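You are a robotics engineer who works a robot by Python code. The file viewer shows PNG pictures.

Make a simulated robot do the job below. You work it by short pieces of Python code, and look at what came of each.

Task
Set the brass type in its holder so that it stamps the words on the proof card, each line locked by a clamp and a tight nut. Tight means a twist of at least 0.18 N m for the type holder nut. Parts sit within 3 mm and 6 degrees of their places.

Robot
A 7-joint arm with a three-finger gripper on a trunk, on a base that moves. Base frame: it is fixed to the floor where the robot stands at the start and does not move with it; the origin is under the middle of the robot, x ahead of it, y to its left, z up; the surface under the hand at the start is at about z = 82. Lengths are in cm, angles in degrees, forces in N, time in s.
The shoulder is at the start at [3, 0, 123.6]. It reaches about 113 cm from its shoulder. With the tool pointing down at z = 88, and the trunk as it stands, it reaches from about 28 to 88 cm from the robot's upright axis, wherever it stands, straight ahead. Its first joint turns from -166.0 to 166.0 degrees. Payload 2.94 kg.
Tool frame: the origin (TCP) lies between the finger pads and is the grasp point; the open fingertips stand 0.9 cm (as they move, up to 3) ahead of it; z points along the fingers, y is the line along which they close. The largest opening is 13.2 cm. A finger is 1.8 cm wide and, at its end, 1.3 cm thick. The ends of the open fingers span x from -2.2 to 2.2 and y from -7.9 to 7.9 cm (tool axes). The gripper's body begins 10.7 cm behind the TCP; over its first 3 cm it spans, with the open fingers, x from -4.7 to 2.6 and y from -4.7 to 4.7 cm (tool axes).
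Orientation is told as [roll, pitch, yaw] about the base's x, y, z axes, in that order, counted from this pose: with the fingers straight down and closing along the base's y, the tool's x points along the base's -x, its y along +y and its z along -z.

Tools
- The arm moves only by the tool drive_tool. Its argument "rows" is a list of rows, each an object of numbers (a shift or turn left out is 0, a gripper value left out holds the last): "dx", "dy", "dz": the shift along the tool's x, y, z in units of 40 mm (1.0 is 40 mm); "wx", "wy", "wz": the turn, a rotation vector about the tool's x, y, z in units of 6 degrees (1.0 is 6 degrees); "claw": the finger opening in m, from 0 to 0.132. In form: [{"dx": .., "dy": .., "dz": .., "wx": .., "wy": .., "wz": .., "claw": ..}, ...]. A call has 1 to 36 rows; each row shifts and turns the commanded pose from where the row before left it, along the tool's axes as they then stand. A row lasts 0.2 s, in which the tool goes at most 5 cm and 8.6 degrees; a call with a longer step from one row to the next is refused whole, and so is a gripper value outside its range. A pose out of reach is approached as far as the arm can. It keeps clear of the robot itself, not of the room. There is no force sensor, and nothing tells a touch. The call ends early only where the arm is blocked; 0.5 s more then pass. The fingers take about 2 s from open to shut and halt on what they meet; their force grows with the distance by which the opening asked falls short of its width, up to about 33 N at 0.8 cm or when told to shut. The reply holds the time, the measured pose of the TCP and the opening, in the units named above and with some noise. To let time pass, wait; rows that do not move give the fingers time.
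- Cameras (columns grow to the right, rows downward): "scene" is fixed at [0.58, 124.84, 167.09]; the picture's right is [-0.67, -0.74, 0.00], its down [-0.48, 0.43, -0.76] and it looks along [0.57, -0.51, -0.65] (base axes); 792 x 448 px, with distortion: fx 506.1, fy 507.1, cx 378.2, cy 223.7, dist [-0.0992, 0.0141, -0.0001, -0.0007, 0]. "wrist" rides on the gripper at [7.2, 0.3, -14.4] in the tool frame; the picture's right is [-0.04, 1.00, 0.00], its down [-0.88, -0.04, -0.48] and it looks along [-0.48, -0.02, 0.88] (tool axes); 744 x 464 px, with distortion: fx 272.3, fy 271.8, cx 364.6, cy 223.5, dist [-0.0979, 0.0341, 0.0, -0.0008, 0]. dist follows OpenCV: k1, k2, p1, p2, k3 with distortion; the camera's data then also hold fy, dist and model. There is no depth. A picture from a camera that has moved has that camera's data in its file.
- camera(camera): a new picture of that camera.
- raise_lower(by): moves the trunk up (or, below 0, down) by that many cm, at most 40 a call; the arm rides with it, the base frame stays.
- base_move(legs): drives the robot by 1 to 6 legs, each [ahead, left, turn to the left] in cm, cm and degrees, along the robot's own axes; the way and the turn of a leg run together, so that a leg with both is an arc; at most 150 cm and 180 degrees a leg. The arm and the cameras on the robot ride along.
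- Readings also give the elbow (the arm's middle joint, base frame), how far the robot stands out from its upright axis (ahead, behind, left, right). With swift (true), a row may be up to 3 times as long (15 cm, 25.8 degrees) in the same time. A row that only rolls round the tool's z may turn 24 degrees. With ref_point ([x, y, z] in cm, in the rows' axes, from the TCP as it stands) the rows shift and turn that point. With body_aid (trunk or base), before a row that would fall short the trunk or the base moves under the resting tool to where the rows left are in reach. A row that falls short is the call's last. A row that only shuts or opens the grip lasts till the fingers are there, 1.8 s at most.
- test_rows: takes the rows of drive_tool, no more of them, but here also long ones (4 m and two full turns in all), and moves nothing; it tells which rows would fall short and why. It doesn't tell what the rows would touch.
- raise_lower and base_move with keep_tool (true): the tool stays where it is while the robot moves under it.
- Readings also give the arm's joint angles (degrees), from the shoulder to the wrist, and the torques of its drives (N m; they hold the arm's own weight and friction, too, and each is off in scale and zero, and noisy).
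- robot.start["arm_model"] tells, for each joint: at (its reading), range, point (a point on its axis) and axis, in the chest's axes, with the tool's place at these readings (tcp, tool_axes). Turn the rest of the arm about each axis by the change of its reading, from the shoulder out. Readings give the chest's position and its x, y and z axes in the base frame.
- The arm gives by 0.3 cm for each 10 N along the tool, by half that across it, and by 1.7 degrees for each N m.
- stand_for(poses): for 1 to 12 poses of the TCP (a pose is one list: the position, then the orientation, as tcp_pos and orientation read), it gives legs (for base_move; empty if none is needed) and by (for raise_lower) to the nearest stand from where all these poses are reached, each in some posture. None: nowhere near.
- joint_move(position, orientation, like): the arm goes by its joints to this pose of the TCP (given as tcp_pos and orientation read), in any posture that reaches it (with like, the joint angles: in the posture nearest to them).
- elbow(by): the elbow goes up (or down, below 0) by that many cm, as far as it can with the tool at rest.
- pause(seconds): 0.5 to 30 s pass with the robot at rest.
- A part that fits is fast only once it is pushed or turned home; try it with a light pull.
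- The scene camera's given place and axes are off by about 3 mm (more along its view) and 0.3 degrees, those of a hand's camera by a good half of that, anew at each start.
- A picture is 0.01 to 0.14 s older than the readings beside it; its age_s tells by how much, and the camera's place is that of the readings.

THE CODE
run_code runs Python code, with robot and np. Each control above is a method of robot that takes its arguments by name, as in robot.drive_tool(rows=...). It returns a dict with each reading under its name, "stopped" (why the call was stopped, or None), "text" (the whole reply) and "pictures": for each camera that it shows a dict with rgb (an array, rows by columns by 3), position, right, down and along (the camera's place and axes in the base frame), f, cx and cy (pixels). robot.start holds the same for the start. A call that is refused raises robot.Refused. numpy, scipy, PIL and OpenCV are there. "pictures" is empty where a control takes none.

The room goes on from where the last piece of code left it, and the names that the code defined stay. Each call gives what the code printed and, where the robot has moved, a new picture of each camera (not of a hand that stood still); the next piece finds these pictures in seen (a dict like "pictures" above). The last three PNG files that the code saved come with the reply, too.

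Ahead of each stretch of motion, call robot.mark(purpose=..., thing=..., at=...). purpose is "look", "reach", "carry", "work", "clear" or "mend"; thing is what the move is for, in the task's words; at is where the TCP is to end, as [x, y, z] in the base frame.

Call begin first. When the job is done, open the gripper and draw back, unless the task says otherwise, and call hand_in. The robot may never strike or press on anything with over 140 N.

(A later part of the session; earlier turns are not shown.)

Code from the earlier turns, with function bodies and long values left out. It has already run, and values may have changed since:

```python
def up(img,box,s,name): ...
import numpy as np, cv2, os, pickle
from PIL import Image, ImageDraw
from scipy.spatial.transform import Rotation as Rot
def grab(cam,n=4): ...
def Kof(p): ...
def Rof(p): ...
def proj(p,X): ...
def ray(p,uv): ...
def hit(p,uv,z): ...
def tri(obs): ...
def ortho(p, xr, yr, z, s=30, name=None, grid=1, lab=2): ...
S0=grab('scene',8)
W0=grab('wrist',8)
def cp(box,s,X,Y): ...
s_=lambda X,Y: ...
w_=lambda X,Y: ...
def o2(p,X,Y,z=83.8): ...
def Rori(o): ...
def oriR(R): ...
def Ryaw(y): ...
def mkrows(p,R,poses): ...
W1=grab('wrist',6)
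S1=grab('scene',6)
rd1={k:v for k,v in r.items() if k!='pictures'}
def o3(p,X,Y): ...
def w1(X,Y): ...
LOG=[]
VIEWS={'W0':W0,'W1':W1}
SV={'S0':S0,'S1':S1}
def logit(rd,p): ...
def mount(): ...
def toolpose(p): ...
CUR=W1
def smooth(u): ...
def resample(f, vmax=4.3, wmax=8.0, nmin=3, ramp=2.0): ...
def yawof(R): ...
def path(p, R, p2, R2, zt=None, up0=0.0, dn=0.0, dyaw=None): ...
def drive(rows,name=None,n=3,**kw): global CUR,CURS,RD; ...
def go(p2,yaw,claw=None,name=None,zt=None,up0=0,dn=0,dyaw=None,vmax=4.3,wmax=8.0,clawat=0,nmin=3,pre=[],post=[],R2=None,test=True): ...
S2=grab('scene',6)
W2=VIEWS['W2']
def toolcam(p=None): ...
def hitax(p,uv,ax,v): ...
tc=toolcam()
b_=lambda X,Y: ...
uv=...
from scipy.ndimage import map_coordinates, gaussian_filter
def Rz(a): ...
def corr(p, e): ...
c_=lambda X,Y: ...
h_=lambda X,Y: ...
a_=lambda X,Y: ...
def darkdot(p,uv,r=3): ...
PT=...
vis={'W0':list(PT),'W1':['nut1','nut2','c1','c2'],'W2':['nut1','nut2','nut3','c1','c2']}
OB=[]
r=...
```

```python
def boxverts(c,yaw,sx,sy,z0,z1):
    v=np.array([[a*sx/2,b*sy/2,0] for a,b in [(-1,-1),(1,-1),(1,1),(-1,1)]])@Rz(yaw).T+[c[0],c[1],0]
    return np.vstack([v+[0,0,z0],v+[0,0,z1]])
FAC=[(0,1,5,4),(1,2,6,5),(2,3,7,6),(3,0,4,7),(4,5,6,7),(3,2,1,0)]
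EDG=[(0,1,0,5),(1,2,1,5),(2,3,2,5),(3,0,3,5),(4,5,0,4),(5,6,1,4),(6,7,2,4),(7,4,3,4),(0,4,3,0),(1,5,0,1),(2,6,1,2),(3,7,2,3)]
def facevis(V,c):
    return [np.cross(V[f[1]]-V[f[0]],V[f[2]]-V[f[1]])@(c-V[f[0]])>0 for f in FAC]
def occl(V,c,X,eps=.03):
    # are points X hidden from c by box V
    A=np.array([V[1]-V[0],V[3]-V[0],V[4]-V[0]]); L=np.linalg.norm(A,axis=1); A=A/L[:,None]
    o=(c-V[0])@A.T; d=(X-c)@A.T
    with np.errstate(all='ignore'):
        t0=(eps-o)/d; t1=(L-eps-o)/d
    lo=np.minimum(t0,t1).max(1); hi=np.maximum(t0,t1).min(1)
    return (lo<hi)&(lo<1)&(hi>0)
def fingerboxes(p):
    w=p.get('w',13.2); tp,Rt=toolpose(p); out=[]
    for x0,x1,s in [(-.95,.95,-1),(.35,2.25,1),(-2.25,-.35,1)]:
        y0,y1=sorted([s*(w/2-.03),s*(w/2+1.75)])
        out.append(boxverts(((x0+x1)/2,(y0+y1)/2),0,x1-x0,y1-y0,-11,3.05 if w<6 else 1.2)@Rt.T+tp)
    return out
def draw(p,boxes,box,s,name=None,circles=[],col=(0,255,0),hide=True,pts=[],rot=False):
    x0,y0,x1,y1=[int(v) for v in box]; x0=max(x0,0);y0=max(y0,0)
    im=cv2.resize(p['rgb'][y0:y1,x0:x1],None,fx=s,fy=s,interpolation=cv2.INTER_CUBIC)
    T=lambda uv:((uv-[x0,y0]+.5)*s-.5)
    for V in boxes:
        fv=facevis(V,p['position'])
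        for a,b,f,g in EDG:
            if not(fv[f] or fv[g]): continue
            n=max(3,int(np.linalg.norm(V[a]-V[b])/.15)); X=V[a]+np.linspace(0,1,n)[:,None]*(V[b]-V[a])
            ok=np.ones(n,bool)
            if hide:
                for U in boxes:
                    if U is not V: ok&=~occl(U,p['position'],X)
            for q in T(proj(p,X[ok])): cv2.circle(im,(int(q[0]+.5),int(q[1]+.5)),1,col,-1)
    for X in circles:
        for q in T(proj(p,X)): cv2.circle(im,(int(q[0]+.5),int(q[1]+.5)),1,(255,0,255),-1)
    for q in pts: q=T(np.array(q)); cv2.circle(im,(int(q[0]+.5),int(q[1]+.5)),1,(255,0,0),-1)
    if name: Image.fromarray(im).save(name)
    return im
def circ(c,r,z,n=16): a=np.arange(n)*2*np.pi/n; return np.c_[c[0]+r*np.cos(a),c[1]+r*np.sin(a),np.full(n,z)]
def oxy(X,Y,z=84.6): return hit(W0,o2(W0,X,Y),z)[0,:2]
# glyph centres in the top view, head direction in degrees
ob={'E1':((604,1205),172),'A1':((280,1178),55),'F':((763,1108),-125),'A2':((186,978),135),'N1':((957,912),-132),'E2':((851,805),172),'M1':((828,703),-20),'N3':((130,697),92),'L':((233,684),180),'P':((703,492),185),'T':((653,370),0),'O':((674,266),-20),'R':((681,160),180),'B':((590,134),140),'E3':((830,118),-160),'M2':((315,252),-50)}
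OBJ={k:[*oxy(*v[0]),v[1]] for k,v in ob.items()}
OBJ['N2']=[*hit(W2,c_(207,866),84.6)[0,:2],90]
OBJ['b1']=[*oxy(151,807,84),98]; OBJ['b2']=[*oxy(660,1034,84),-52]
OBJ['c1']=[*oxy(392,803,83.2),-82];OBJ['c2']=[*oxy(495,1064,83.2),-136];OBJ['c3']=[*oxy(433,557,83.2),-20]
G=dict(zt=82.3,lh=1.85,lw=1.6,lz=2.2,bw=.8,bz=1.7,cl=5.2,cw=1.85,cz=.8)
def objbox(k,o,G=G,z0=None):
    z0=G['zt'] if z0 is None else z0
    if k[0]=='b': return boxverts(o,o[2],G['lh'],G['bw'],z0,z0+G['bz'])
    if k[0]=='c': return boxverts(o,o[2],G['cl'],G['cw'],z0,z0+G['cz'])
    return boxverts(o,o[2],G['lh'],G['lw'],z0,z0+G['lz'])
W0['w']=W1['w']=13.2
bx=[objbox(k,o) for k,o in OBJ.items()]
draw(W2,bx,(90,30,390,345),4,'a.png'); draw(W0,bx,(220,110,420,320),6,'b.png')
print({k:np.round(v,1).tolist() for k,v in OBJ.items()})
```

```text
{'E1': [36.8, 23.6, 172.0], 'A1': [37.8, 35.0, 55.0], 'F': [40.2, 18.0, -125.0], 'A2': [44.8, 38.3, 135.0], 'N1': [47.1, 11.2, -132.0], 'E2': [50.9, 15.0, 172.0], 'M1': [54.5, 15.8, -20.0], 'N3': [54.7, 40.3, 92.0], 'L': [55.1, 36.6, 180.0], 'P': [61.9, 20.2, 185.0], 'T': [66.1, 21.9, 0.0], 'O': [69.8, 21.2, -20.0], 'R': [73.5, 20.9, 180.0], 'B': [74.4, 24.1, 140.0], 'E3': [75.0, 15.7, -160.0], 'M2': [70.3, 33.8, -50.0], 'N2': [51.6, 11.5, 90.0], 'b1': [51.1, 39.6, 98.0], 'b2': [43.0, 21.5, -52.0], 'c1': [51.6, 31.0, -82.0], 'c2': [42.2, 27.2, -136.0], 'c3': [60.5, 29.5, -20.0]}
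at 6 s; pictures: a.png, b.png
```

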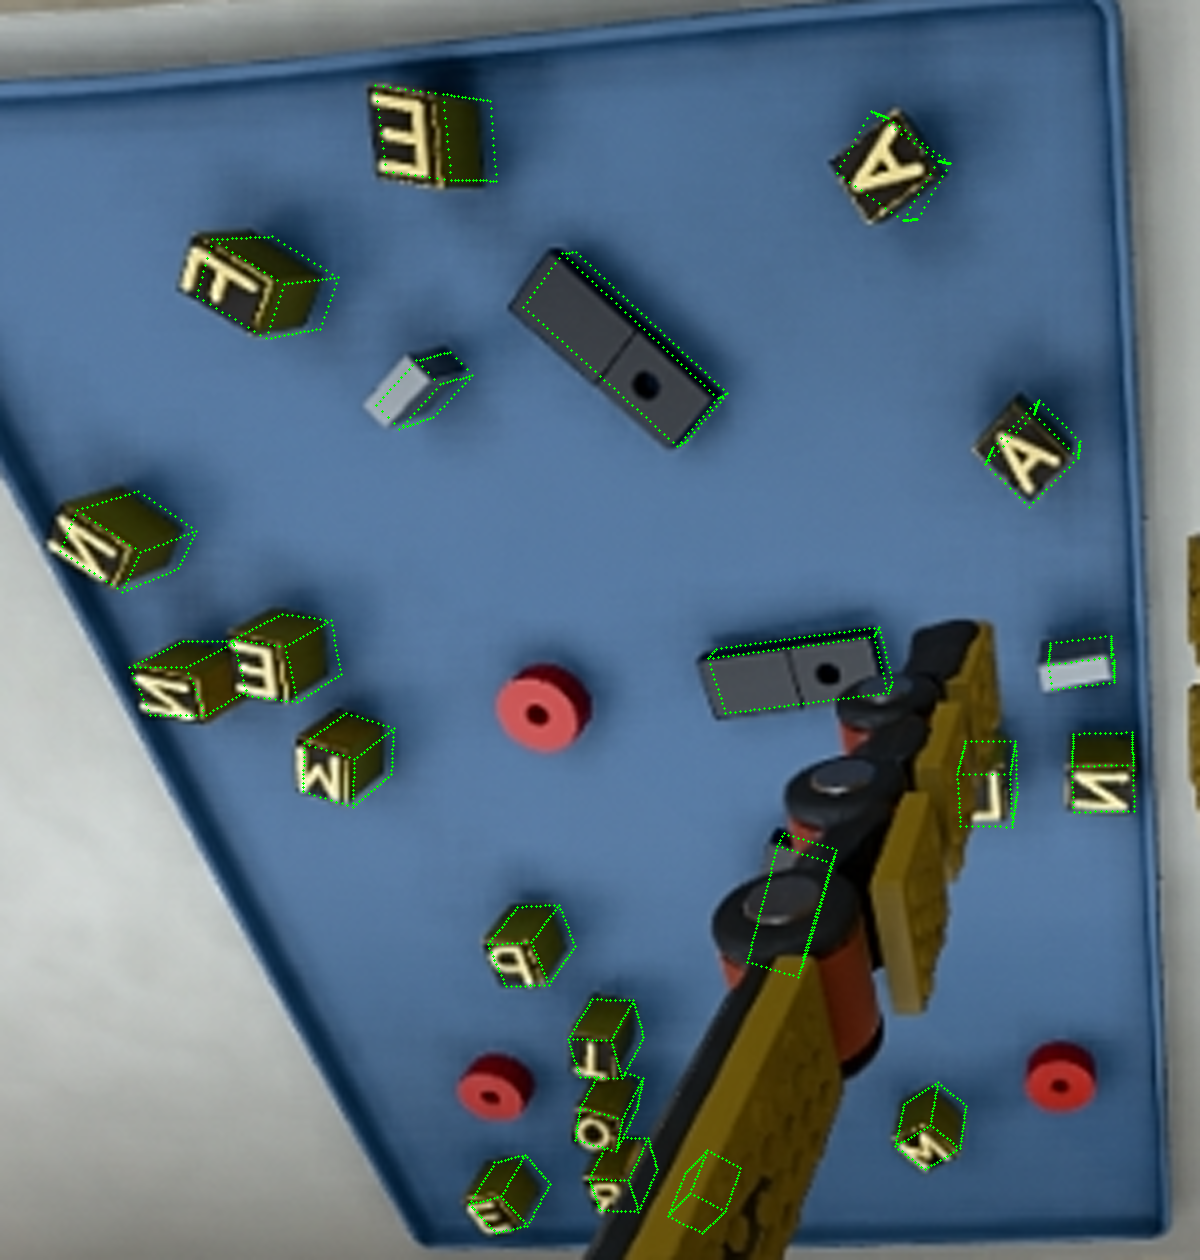

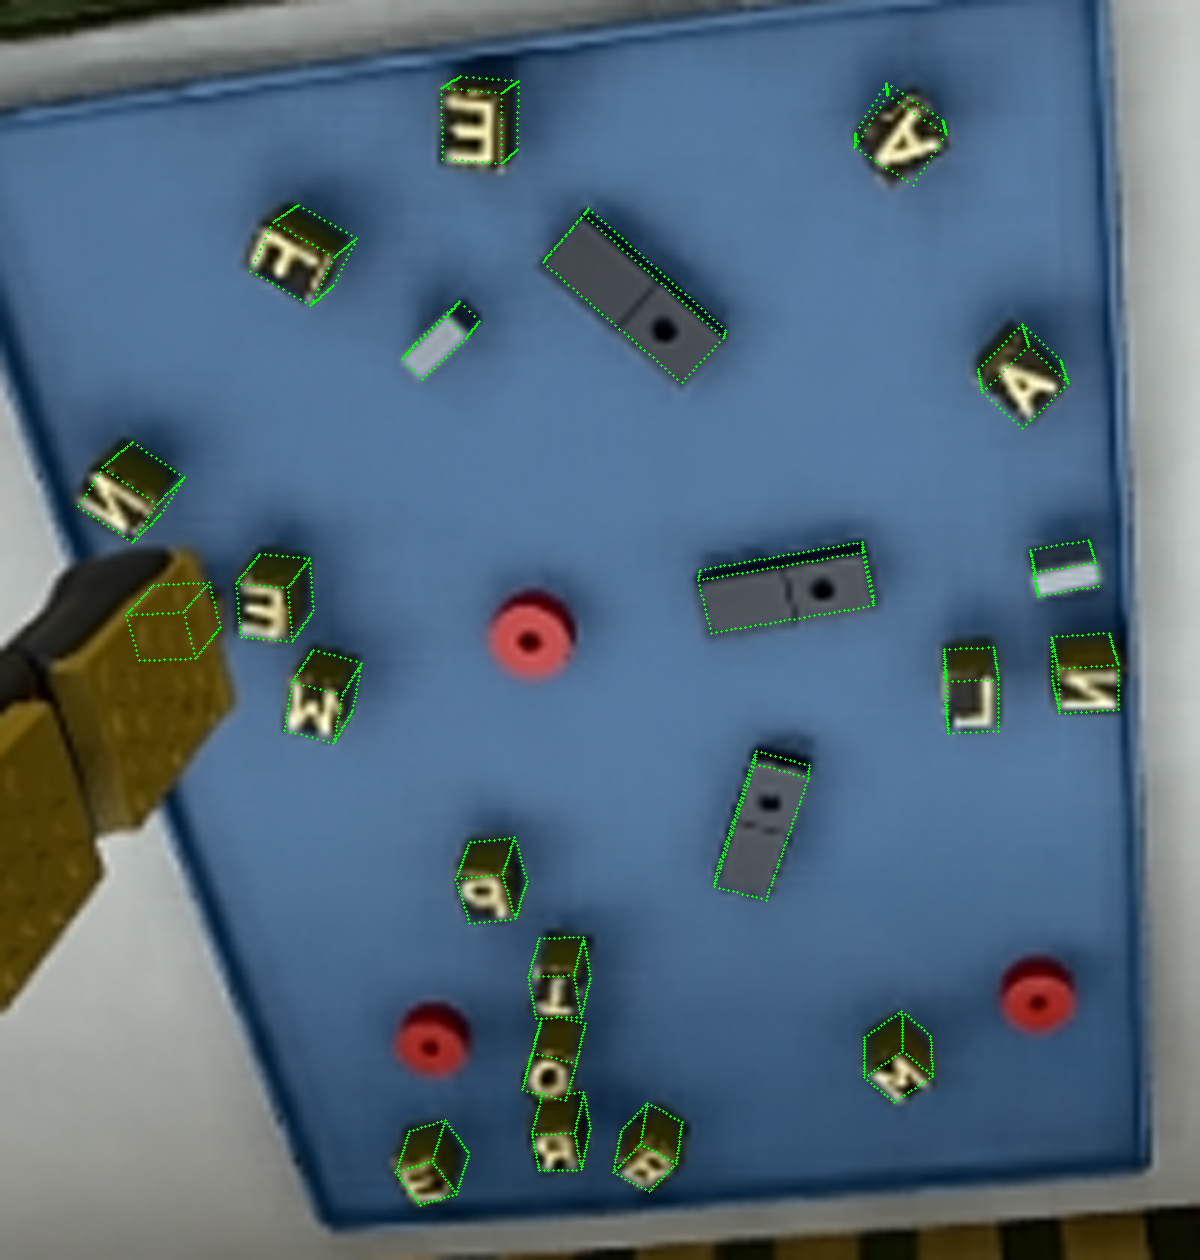

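```python
PAR=dict(G)
for k,o in OBJ.items(): PAR.update({k+'.x':o[0],k+'.y':o[1],k+'.a':o[2]})
PAR.update({'H.x':43.35,'H.y':68.6,'H.a':13.8,'zp':83.2,'pl':19.4,'pw':12.6,'pt':.8,'wl':10.2,'ww':1.5,'chw':2.15,'wh':1.0,'st':1.0,'su':8.0,'sh':2.0})
for i in range(6): PAR['m%d'%i]=0.
def H2W(P,v,u,z=0): return np.array([P['H.x'],P['H.y'],z])+Rz(P['H.a'])@[v,u,0]
def W2H(P,X): q=Rz(P['H.a']).T@(np.array([X[0]-P['H.x'],X[1]-P['H.y'],0])); return q[:2]
def holderboxes(P):
    a=P['H.a'];zp=P['zp'];pi=P['ww']+P['chw']
    B=[boxverts(H2W(P,0,0),a,P['pw'],P['pl'],zp-P['pt'],zp)]
    for v in (1.5,.5,-.5,-1.5): B.append(boxverts(H2W(P,v*pi,0),a,P['ww'],P['wl'],zp,zp+P['wh']))
    for v,s in ((1,-1),(0,1),(-1,-1)): B.append(boxverts(H2W(P,v*pi,s*(P['wl']-P['st'])/2),a,P['chw'],P['st'],zp,zp+P['wh']))
    return B
def studs(P):
    pi=P['ww']+P['chw']; return [H2W(P,v*pi,s*P['su'],P['zp']) for v,s in ((1,1),(0,-1),(-1,1))]
def boxes_of(P,k):
    if k=='H': return holderboxes(P)
    base=k.rstrip('*')
    return [objbox(base,[P[k+'.x'],P[k+'.y'],P[k+'.a']],P,P['zp'] if k.endswith('*') else P['zt'])]
def cview(P,vn):
    p=VIEWS[vn]
    q=corr(p,[P['m%d'%i] for i in range(6)])
    e=[P.get('%s/%d'%(vn,i),0) for i in range(6)]
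    q['position']=q['position']+np.array(e[:3]); R=Rof(q)@Rot.from_rotvec(np.radians(e[3:])).as_matrix().T
    q['right'],q['down'],q['along']=R
    return q
def lin(p):
    if 'lin' not in p: p['lin']=gaussian_filter(p['rgb'].astype(np.float32),(.5,.5,0))
    return p['lin']
def measure(P,vn,keys,others=[],rad=2.5,step=2.0,extra=[],minc=12):
    q=cview(P,vn); im=lin(VIEWS[vn]); c=q['position']
    BX={k:boxes_of(P,k) for k in list(keys)+list(others)}; FB=fingerboxes(VIEWS[vn])+extra
    allb=[b for k in BX for b in BX[k]]+FB; out=[]
    for k in keys:
        for bi,V in enumerate(BX[k]):
            fv=facevis(V,c); uvV=proj(q,V)
            if uvV.min()<-1000: continue
            for ei,(a,b,f,g) in enumerate(EDG):
                if not(fv[f] or fv[g]): continue
                sil=fv[f]!=fv[g]
                if k[0].isupper() and k!='H' and not sil: continue
                if k=='H' and bi>=5 and ei not in (0,2,4,6): continue
                L=np.linalg.norm(uvV[a]-uvV[b]); n=int(L/step)
                if L<5: continue
                t=(np.arange(n)+.5)/n; t=t[(t*L>1.5)&((1-t)*L>1.5)]
                if len(t)==0: continue
                X=V[a]+t[:,None]*(V[b]-V[a]); ok=np.ones(len(t),bool)
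                for U in allb:
                    if U is not V: ok&=~occl(U,c,X,eps=-.04 if (k!='H' or any(U is w for w in FB)) else .01)
                uv=proj(q,X); tg=proj(q,X+(V[b]-V[a])*1e-3)-uv; tg/=np.linalg.norm(tg,axis=1)[:,None]; nn=np.c_[-tg[:,1],tg[:,0]]
                ok&=(uv[:,0]>6)&(uv[:,0]<im.shape[1]-6)&(uv[:,1]>6)&(uv[:,1]<358)
                # skip where the face is too thin to tell its two edges apart
                if not ok.any(): continue
                t,uv,nn,tg=t[ok],uv[ok],nn[ok],tg[ok]
                s=np.arange(-rad-.5,rad+.51,.25)
                pr=0
                for o in(-.7,0,.7):
                    S=uv[:,None]+nn[:,None]*s[None,:,None]+tg[:,None]*o
                    pr=pr+np.stack([map_coordinates(im[...,ch],[S[...,1],S[...,0]],order=1) for ch in range(3)],-1)/3
                gr=np.linalg.norm(pr[:,4:]-pr[:,:-4],axis=2); ss=s[2:-2]
                sc=gr*np.exp(-.5*(ss/(rad*.9))**2)
                loc=(gr[:,1:-1]>=gr[:,2:])&(gr[:,1:-1]>=gr[:,:-2]); sc=sc[:,1:-1]*loc
                j=sc.argmax(1)+1; ii=np.arange(len(j)); good=(sc.max(1)>0)&(gr[ii,j]>minc)
                g0=gr[ii,j]; w=np.clip(gr-.75*g0[:,None],0,None)*(np.abs(ss[None]-ss[j][:,None])<1.01)
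                d=(w*ss).sum(1)/(w.sum(1)+1e-9)
                if good.any(): out.append(dict(vn=vn,k=k,bi=bi,a=a,b=b,t=t[good],uv=(uv+nn*d[:,None])[good],n=nn[good],w=1.))
    return out
def solve(P,M,free,prior={},pts=[],fs=.4):
    P=dict(P); x0=np.array([P.get(k,0.) for k in free]); grp={}
    for m in M: grp.setdefault(m['vn'],[]).append(m)
    pre={}
    for vn,ms in grp.items():
        keys=sorted({m['k'] for m in ms}); offs={};o=0
        for k in keys: offs[k]=o; o+=8*len(boxes_of(P,k))
        pre[vn]=(keys,np.concatenate([np.full(len(m['t']),offs[m['k']]+8*m['bi']+m['a']) for m in ms]),np.concatenate([np.full(len(m['t']),offs[m['k']]+8*m['bi']+m['b']) for m in ms]),np.concatenate([m['t'] for m in ms]),np.vstack([m['uv'] for m in ms]),np.vstack([m['n'] for m in ms]),np.concatenate([np.full(len(m['t']),m['w']) for m in ms]))
    def res(x):
        P.update(zip(free,x)); r=[]; bc={}; cv={}
        for vn,(keys,ia,ib,t,uv,n,w) in pre.items():
            for k in keys:
                if k not in bc: bc[k]=np.vstack(boxes_of(P,k))
            V=np.vstack([bc[k] for k in keys]); cv[vn]=cview(P,vn)
            r.append(((proj(cv[vn],V[ia]+t[:,None]*(V[ib]-V[ia]))-uv)*n).sum(1)*w)
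        for vn,fn,uv,w in pts:
            if vn not in cv: cv[vn]=cview(P,vn)
            r.append((proj(cv[vn],fn(P))-uv).ravel()*w)
        r=np.concatenate(r); r=np.sign(r)*fs*np.sqrt(np.log1p((r/fs)**2))
        res.last=r
        return np.r_[r,[(P[k]-m)/s for k,(m,s) in prior.items()]]
    x=x0.copy()
    for it in range(6):
        r=res(x); J=np.stack([(res(x+np.eye(len(x))[i]*1e-4)-r)/1e-4 for i in range(len(x))],1)
        dx=-np.linalg.solve(J.T@J+1e-3*np.eye(len(x)),J.T@r); c0=r@r
        for al in(1,.5,.25,.1,0):
            r2=res(x+al*dx)
            if r2@r2<=c0: break
        x=x+al*dx
        if np.abs(al*dx).max()<2e-3: break
    res(x); P['rms']=float(np.sqrt(np.mean(res.last**2))); P['n']=len(res.last)
    return {k:float(v) for k,v in P.items()}
def vprior(vns,sp=.07,sr=.1):
    return {'%s/%d'%(v,i):(0,sp if i<3 else sr) for v in vns for i in range(6)}
MPR={'m%d'%i:(0,.17 if i<3 else .17) for i in range(6)}
PAR['A1.a']=35; PAR['W2/1']=.15
vns=['W0','W1','W2']; keys=list(OBJ)+['H']
import time; t0=time.time()
for rad in (3,2.5,2,1.5):
    M=sum([measure(PAR,v,keys,rad=rad) for v in vns],[])
    pr={**vprior(vns),**MPR}
    free=[k for k in PAR if '/' not in k and k not in('rms','n','su','sh')]+list(vprior(vns))
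    PAR=solve(PAR,M,free,pr); print(PAR['rms'],PAR['n'],time.time()-t0)
print({k:round(v,2) for k,v in PAR.items()})
def show(P,vn,keys,box,s,name,M=[],extra=[],circles=[]):
    cs=list(circles)
    if 'H' in keys: cs+=[circ(X,.25,z,10) for X in studs(P) for z in(P['zp'],P['zp']+P['sh'])]
    return draw(cview(P,vn),[b for k in keys for b in boxes_of(P,k)]+extra,box,s,name,circles=cs,pts=[u for m in M if m['vn']==vn for u in m['uv']])
show(PAR,'W2',keys,(90,30,390,345),4,'a.png'); show(PAR,'W2',keys,(515,30,744,220),6,'b.png'); show(PAR,'W1',keys,(300,115,450,230),8,'c.png');
```

```text
0.4023369815847291 3068.0 5.320046663284302
0.35792270284501176 3155.0 8.885149717330933
0.3280459101912729 3158.0 12.486644744873047
0.290185185228084 3093.0 15.891429901123047
{'zt': 82.75, 'lh': 1.98, 'lw': 1.59, 'lz': 2.1, 'bw': 0.78, 'bz': 1.96, 'cl': 5.39, 'cw': 1.98, 'cz': 0.96, 'E1.x': 36.96, 'E1.y': 23.39, 'E1.a': 169.83, 'A1.x': 37.72, 'A1.y': 34.67, 'A1.a': 24.97, 'F.x': 40.14, 'F.y': 17.7, 'F.a': -125.28, 'A2.x': 44.92, 'A2.y': 37.91, 'A2.a': 139.1, 'N1.x': 46.9, 'N1.y': 10.93, 'N1.a': -131.15, 'E2.x': 50.65, 'E2.y': 14.77, 'E2.a': 164.85, 'M1.x': 54.17, 'M1.y': 15.58, 'M1.a': -16.65, 'N3.x': 54.51, 'N3.y': 40.04, 'N3.a': 86.73, 'L.x': 52.8, 'L.y': 36.2, 'L.a': 181.67, 'P.x': 61.61, 'P.y': 19.9, 'P.a': 183.28, 'T.x': 65.79, 'T.y': 21.72, 'T.a': -14.79, 'O.x': 69.58, 'O.y': 20.91, 'O.a': -19.42, 'R.x': 72.78, 'R.y': 20.76, 'R.a': 176.4, 'B.x': 74.08, 'B.y': 23.99, 'B.a': 134.66, 'E3.x': 74.73, 'E3.y': 15.25, 'E3.a': -164.68, 'M2.x': 70.23, 'M2.y': 33.45, 'M2.a': -61.25, 'N2.x': 51.54, 'N2.y': 11.52, 'N2.a': 76.91, 'b1.x': 50.85, 'b1.y': 39.22, 'b1.a': 101.27, 'b2.x': 42.88, 'b2.y': 21.41, 'b2.a': -52.07, 'c1.x': 51.57, 'c1.y': 30.66, 'c1.a': -81.13, 'c2.x': 42.16, 'c2.y': 26.96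, 'c2.a': -134.99, 'c3.x': 60.14, 'c3.y': 29.13, 'c3.a': -20.03, 'H.x': 43.44, 'H.y': 68.33, 'H.a': 13.49, 'zp': 83.15, 'pl': 19.56, 'pw': 12.63, 'pt': 0.89, 'wl': 10.28, 'ww': 1.45, 'chw': 2.23, 'wh': 0.96, 'st': 1.03, 'su': 8.0, 'sh': 2.0, 'm0': 0.02, 'm1': 0.06, 'm2': 0.01, 'm3': 0.0, 'm4': -0.34, 'm5': 0.01, 'W2/1': 0.01, 'W0/0': 0.02, 'W0/1': 0.02, 'W0/2': 0.0, 'W0/3': -0.04, 'W0/4': -0.03, 'W0/5': 0.0, 'W1/0': -0.05, 'W1/1': -0.03, 'W1/2': 0.04, 'W1/3': -0.03, 'W1/4': 0.06, 'W1/5': -0.01, 'W2/0': 0.04, 'W2/2': -0.04, 'W2/3': -0.03, 'W2/4': -0.02, 'W2/5': -0.05, 'rms': 0.29, 'n': 3093.0}
at 6 s; pictures: a.png, b.png, c.png
```

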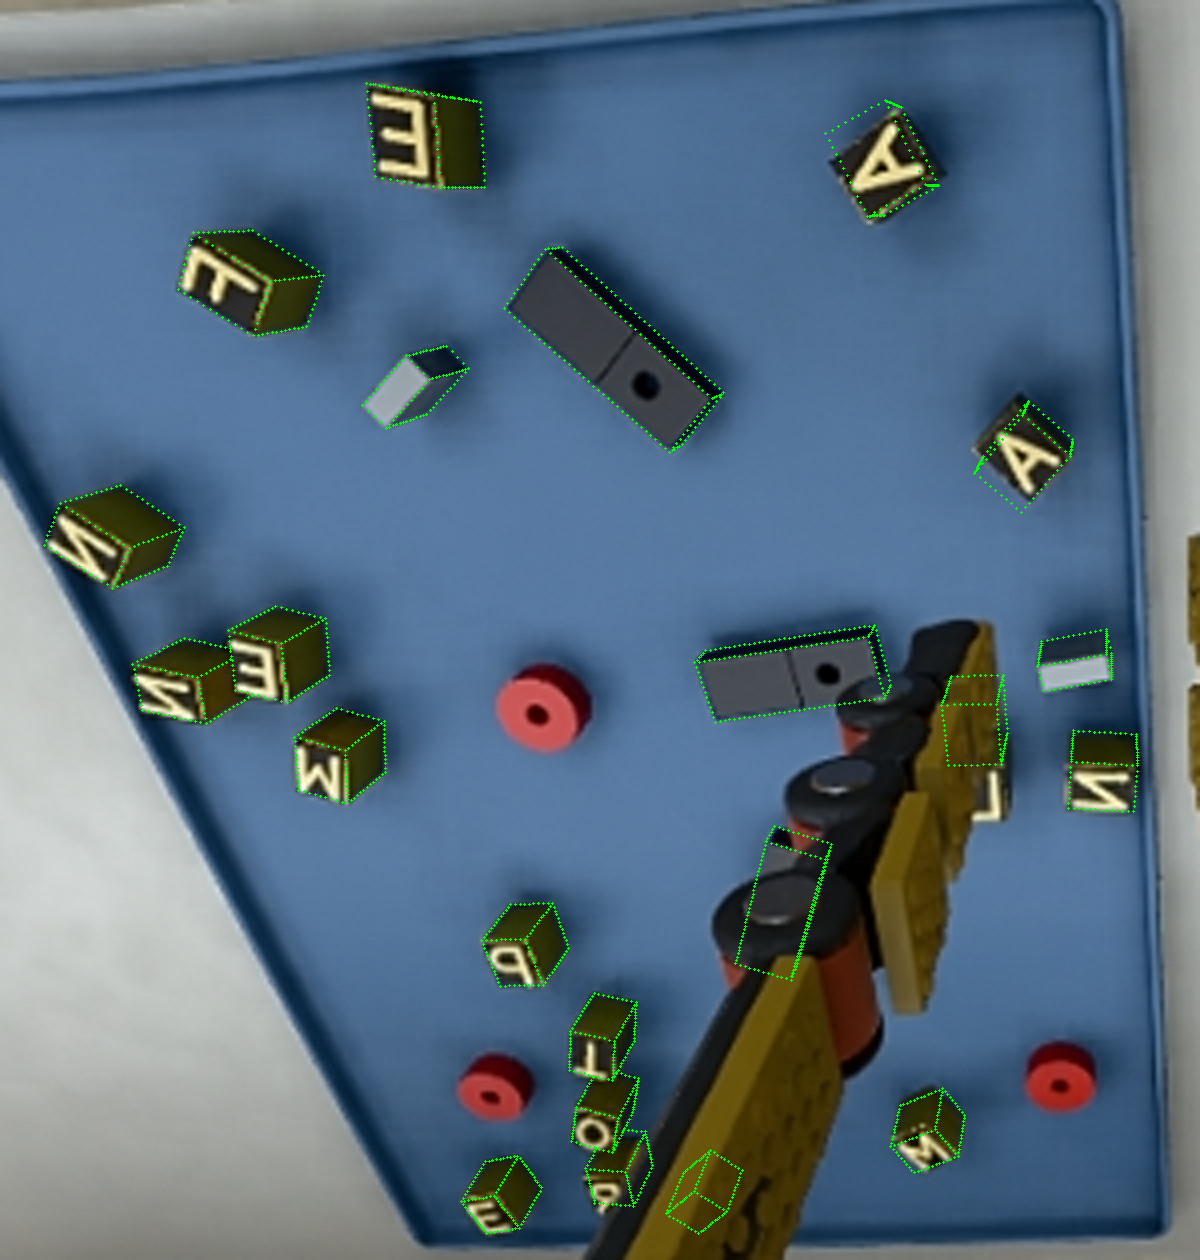

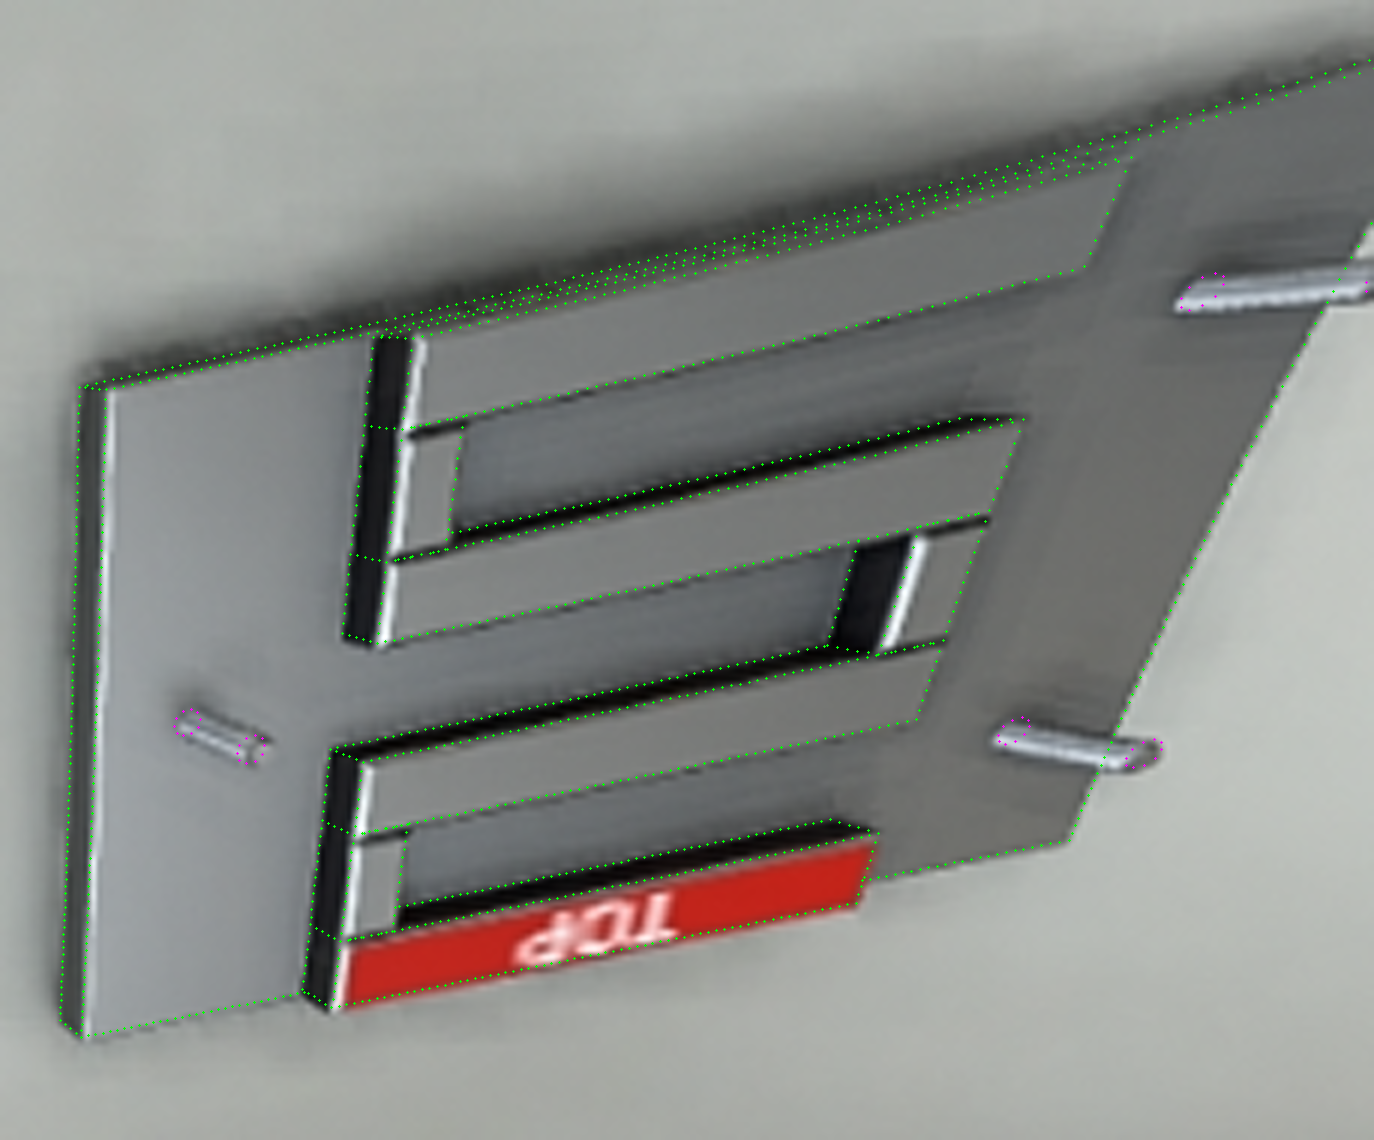

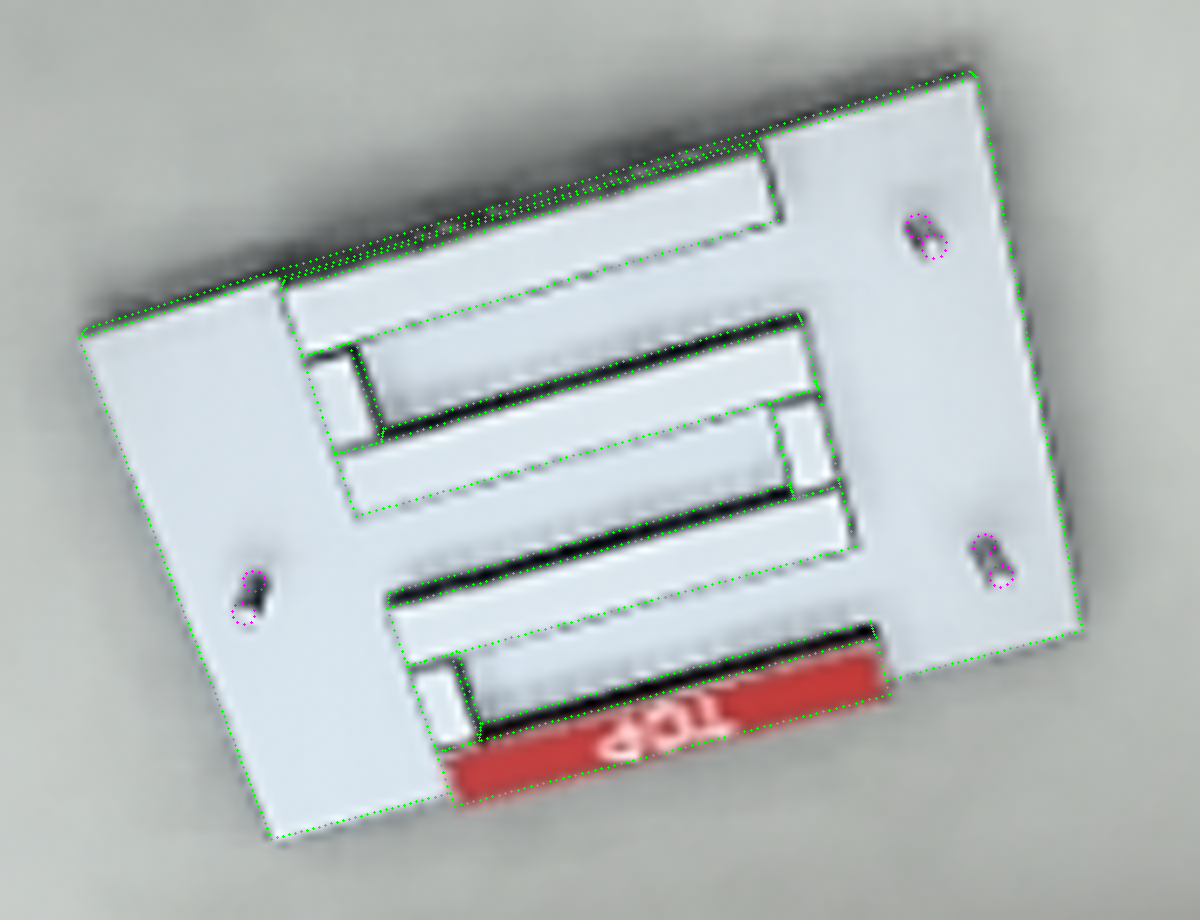

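```python
import inspect
def blue(p):
    if 'blue' not in p:
        a=p['rgb'].astype(np.float32); f=np.minimum(a[...,2],(a[...,2]-a[...,0])*1.2+75)
        p['blue']=gaussian_filter(np.repeat(f[...,None],3,2)*.6,(.5,.5,0))
    return p['blue']
_lin=lin
def measure2(P,vn,keys,others=[],**kw):
    global lin
    L=[k for k in keys if k[0].isupper() and k!='H' and not k.endswith('*')]; O=[k for k in keys if k not in L]
    lin=blue
    try: a=measure(P,vn,L,O+list(others),**kw) if L else []
    finally: lin=_lin
    return a+(measure(P,vn,O,L+list(others),**kw) if O else [])
for k in ['A1','A2','L','R','M2']:
    PAR[k+'.x']=OBJ[k][0]-.1; PAR[k+'.y']=OBJ[k][1]-.3; PAR[k+'.a']=OBJ[k][2]
PAR['A1.a']=-50; PAR['L.x']=54.9; PAR['R.x']=73.2
for rad in (3,2.5,2,1.5):
    M=sum([measure2(PAR,v,keys,rad=rad) for v in vns],[])
    pr={**vprior(vns),**MPR,**{k+c:(PAR[k+c],s) for k in OBJ for c,s in(('.x',.5),('.y',.5),('.a',15))}}
    free=[k for k in PAR if '/' not in k and k not in('rms','n','su','sh')]+list(vprior(vns))
    PAR=solve(PAR,M,free,pr)
print({k:round(v,2) for k,v in PAR.items()})
show(PAR,'W2',keys,(90,30,390,345),4,'a.png')
def upright(P,vn,k,z=None,half=1.6,s=50,c=None):
    q=cview(P,vn); n=int(2*half*s); g=half-(np.arange(n)+.5)/s
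    Yl,Xl=np.meshgrid(g,g); z=P['zt']+P['lz']+.1 if z is None else z
    c=c or [P[k+'.x'],P[k+'.y'],P[k+'.a']]
    X=np.stack([Xl,Yl,0*Xl],-1)@Rz(c[2]).T+[c[0],c[1],z]
    uv=proj(q,X).astype(np.float32); im=cv2.remap(q['rgb'],uv[...,0],uv[...,1],cv2.INTER_CUBIC)
    cv2.putText(im,k,(2,14),0,.5,(255,255,255),1); return im
Ls=[k for k in OBJ if k[0].isupper()]
t=[np.vstack([upright(PAR,v,k) for v in('W0','W2')]) for k in Ls]; t.append(t[0]*0)
Image.fromarray(np.vstack([np.hstack(t[:9]),np.hstack(t[9:])])).save('b.png')
```

```text
{'zt': 82.75, 'lh': 1.97, 'lw': 1.57, 'lz': 2.09, 'bw': 0.78, 'bz': 1.96, 'cl': 5.39, 'cw': 1.99, 'cz': 0.96, 'E1.x': 36.97, 'E1.y': 23.38, 'E1.a': 170.31, 'A1.x': 37.9, 'A1.y': 34.81, 'A1.a': -57.42, 'F.x': 40.13, 'F.y': 17.69, 'F.a': -125.83, 'A2.x': 44.64, 'A2.y': 38.19, 'A2.a': 136.59, 'N1.x': 46.88, 'N1.y': 10.95, 'N1.a': -130.65, 'E2.x': 50.66, 'E2.y': 14.74, 'E2.a': 167.17, 'M1.x': 54.18, 'M1.y': 15.55, 'M1.a': -17.38, 'N3.x': 54.56, 'N3.y': 39.93, 'N3.a': 88.82, 'L.x': 54.77, 'L.y': 36.35, 'L.a': 181.2, 'P.x': 61.62, 'P.y': 19.87, 'P.a': 184.76, 'T.x': 65.79, 'T.y': 21.72, 'T.a': -13.92, 'O.x': 69.59, 'O.y': 20.91, 'O.a': -19.39, 'R.x': 73.19, 'R.y': 20.58, 'R.a': 184.97, 'B.x': 74.0, 'B.y': 24.03, 'B.a': 133.91, 'E3.x': 74.66, 'E3.y': 15.28, 'E3.a': -165.54, 'M2.x': 70.31, 'M2.y': 33.44, 'M2.a': -58.57, 'N2.x': 51.53, 'N2.y': 11.54, 'N2.a': 73.74, 'b1.x': 50.85, 'b1.y': 39.21, 'b1.a': 101.28, 'b2.x': 42.87, 'b2.y': 21.41, 'b2.a': -52.02, 'c1.x': 51.57, 'c1.y': 30.66, 'c1.a': -81.12, 'c2.x': 42.16, 'c2.y': 26.96, 'c2.a': -135.0, 'c3.x': 60.15, 'c3.y': 29.12, 'c3.a': -20.1, 'H.x': 43.44, 'H.y': 68.33, 'H.a': 13.52, 'zp': 83.16, 'pl': 19.56, 'pw': 12.65, 'pt': 0.9, 'wl': 10.28, 'ww': 1.45, 'chw': 2.22, 'wh': 0.96, 'st': 1.04, 'su': 8.0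, 'sh': 2.0, 'm0': 0.02, 'm1': 0.04, 'm2': 0.01, 'm3': -0.02, 'm4': -0.34, 'm5': 0.02, 'W2/1': 0.01, 'W0/0': 0.02, 'W0/1': 0.02, 'W0/2': 0.0, 'W0/3': -0.04, 'W0/4': -0.03, 'W0/5': 0.01, 'W1/0': -0.05, 'W1/1': -0.03, 'W1/2': 0.03, 'W1/3': -0.03, 'W1/4': 0.06, 'W1/5': -0.01, 'W2/0': 0.04, 'W2/2': -0.03, 'W2/3': -0.03, 'W2/4': -0.03, 'W2/5': -0.05, 'rms': 0.27, 'n': 3092.0}
at 6 s; pictures: a.png, b.png
```

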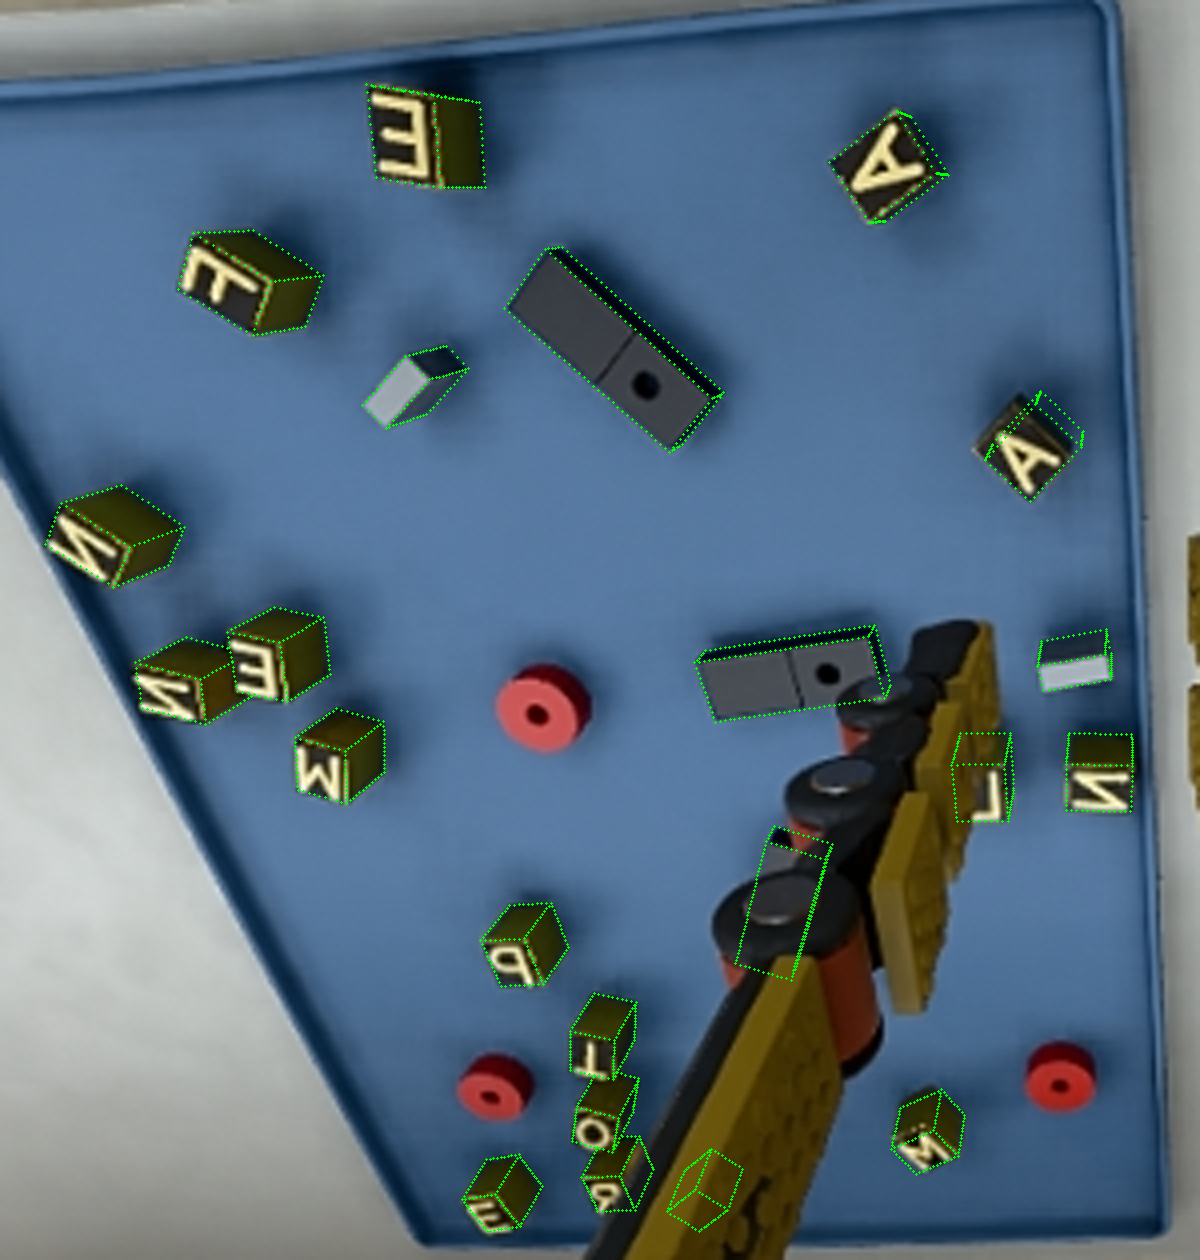

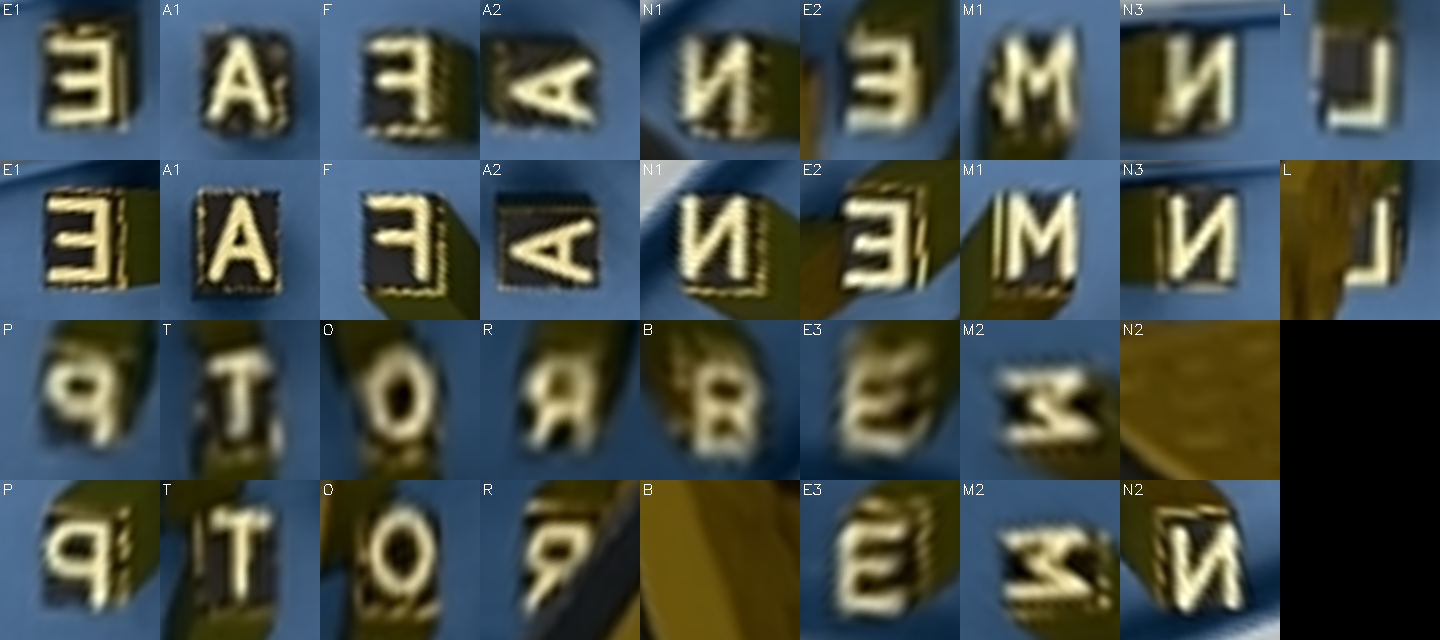

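```python
PAR['A2.a']+=90; PAR['A2.x']=44.7; PAR['A2.y']=38.05; PAR['M2.a']+=90
_t,_R=mount(); MT=np.array([7.22,.35,-14.4]); MR=_R.copy()
def mount(): return MT,MR
TIP=3.0
def grasp_pose(k,yaw,xoff,ztip):
    R=Ryaw(yaw); c=np.array([PAR[k+'.x'],PAR[k+'.y'],ztip+TIP]); return c-R[:,0]*xoff
yaw=PAR['b1.a']-90
g=grasp_pose('b1',yaw,-.65,84.0); print(g)
robot.mark(purpose="reach",thing="grey blank",at=g.round(1).tolist())
go(g+[0,0,2.2],yaw,name='W3',dn=1.5)
def fitview(vn,keys,others=[],freeobj=[],rads=(4,2.5,1.5),fix=False):
    global PAR
    for rad in rads:
        M=measure2(PAR,vn,keys,others,rad=rad)
        pr={**({} if fix else vprior([vn])),**{k+c:(PAR[k+c],s) for k in freeobj for c,s in(('.x',.5),('.y',.5),('.a',15))}}
        PAR=solve(PAR,M,list(pr),pr)
    print(vn,'rms',round(PAR['rms'],2),PAR['n'],{k:round(PAR[k],2) for k in pr}); return M
TRAY=list(OBJ)
show(PAR,'W3',TRAY,(260,110,480,290),6,'a.png');
```

```text
[50.21693851 39.08569099 87.        ]
W3 t 7.2 stop None tcp [50.27 39.07 89.28] [ 0.34  0.25 11.18] w 3.21 q [-6.5, 22.8, 34.0, 101.1, 0.9, 22.2, -5.6] tq [0.47, -26.83, -17.31, -6.05, 0.2, -0.03, -0.01]
at 7 s; pictures: scene, wrist, a.png
```

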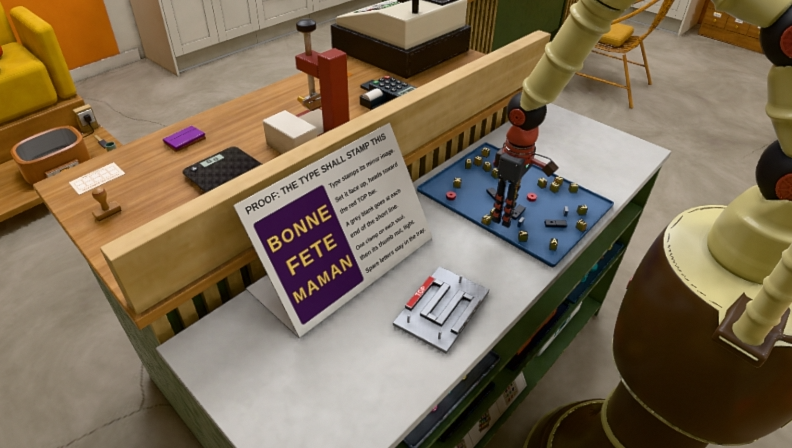

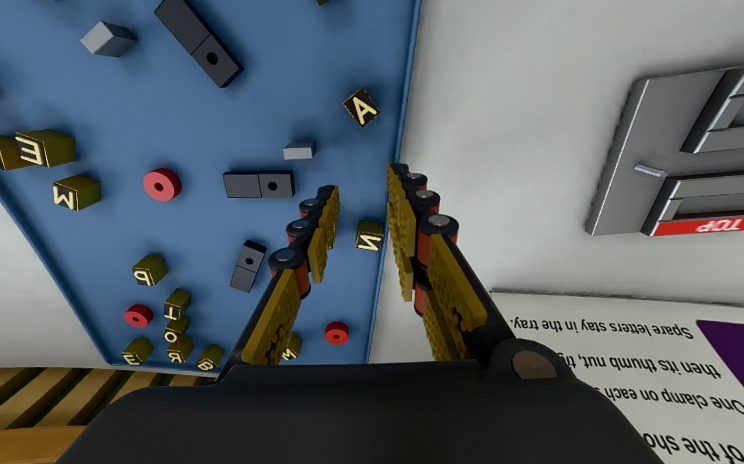

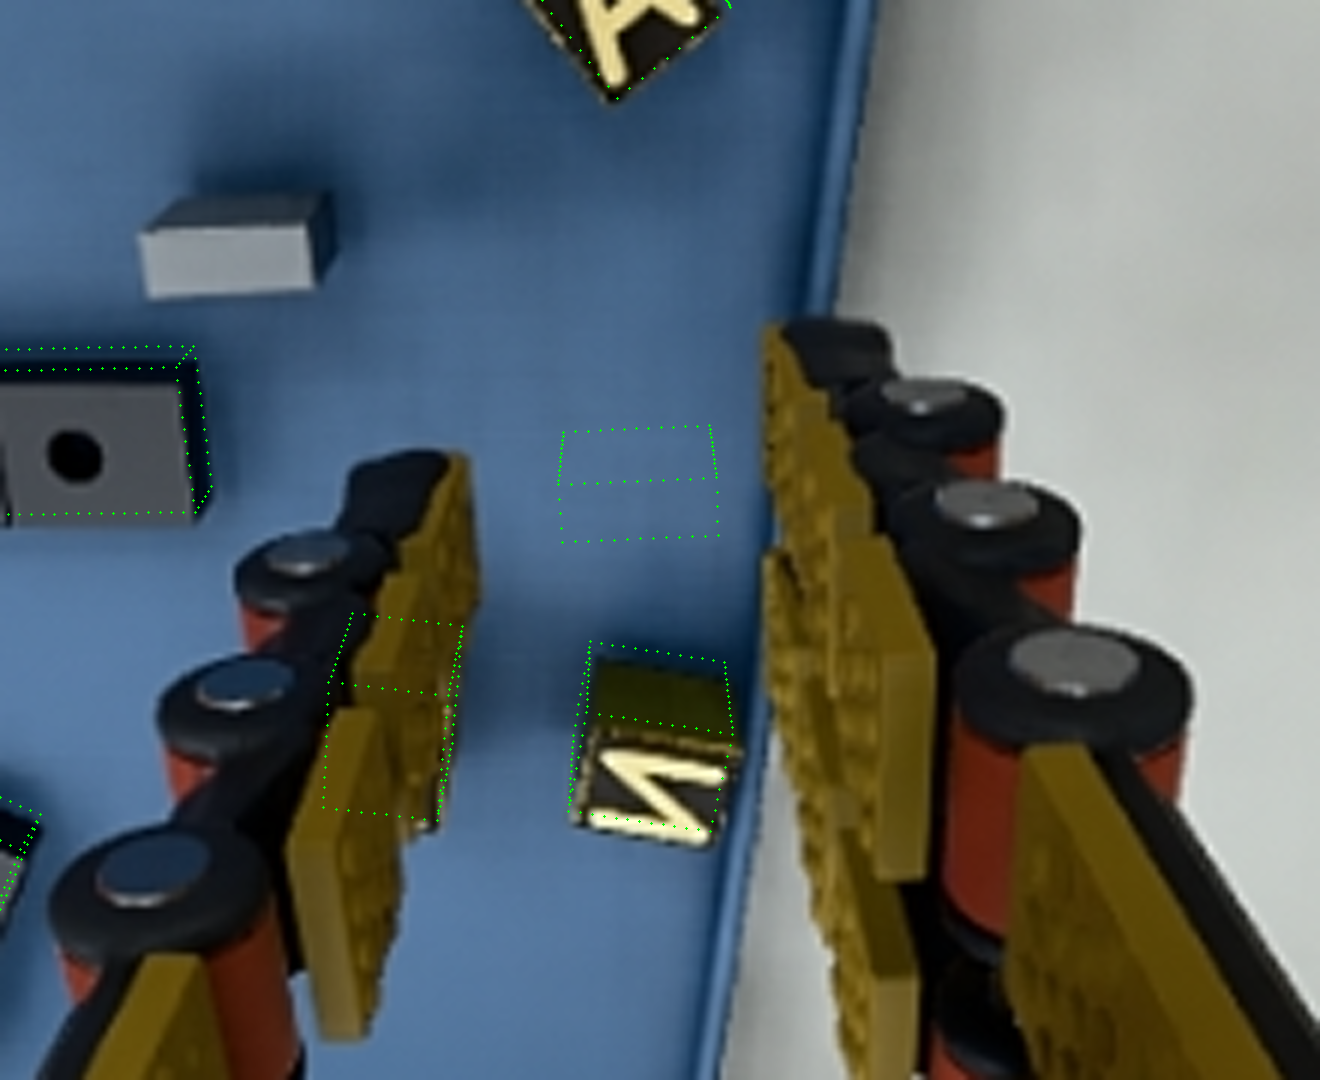

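```python
W3=VIEWS['W3']
X=hit(cview(PAR,'W3'),cp((260,110),6,229,260),84.7)[0]; print(X)
OLD=dict(PAR)
PAR['b1.x'],PAR['b1.y']=X[:2]
ks=[k for k in TRAY if k not in('L','M2','B','E1','A1','F','N1','N2')]
fitview('W3',['c1','c2','c3','b2','P','M1','E2','T','A2','N3'],others=['O','R'])
fitview('W3',['b1'],freeobj=['b1'],fix=True)
show(PAR,'W3',TRAY+['H'],(0,0,744,400),2,'a.png')
S3=grab('scene',6); SV['S3']=S3
Image.fromarray(np.vstack([cv2.resize(s['rgb'][135:275,410:620],None,fx=5,fy=5,interpolation=cv2.INTER_CUBIC) for s in(S2,S3)])).save('b.png')
print(RD['text'])
```

```text
[48.43511945 33.99555332 84.7       ]
W3 rms 0.26 680.0 {'W3/0': -0.11, 'W3/1': -0.08, 'W3/2': -0.1, 'W3/3': -0.01, 'W3/4': 0.09, 'W3/5': 0.05}
W3 rms 0.2 40.0 {'b1.x': 48.28, 'b1.y': 33.91, 'b1.a': 99.84}
time_s: 7.2
tcp_pos: [50.22, 39.04, 89.31]
orientation: [0.3, 0.2, 11.3]
gripper_width: 3.21
joint angles: [-6.5, 22.8, 34.0, 101.1, 0.9, 22.2, -5.6]
joint torques: [0.47, -26.83, -17.31, -6.05, 0.2, -0.03, -0.01]
elbow: [30.33, 36.77, 152.76]
joints allow a turn about the tool's z of: [170.0, -160.0]
trunk travel left (down, up): [-30.0, 24.0]
robot x, y, heading: [-1.98, 32.93, 0.0]
stands out: [57.7, 27.0, 31.1, 27.0]
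chest position: [-1.46, 33.46, 123.58]
chest axes: [[1.0, -0.0005, -0.0046], [0.0005, 1.0, -0.0014], [0.0046, 0.0014, 1.0]]
at 7 s; pictures: a.png, b.png
```

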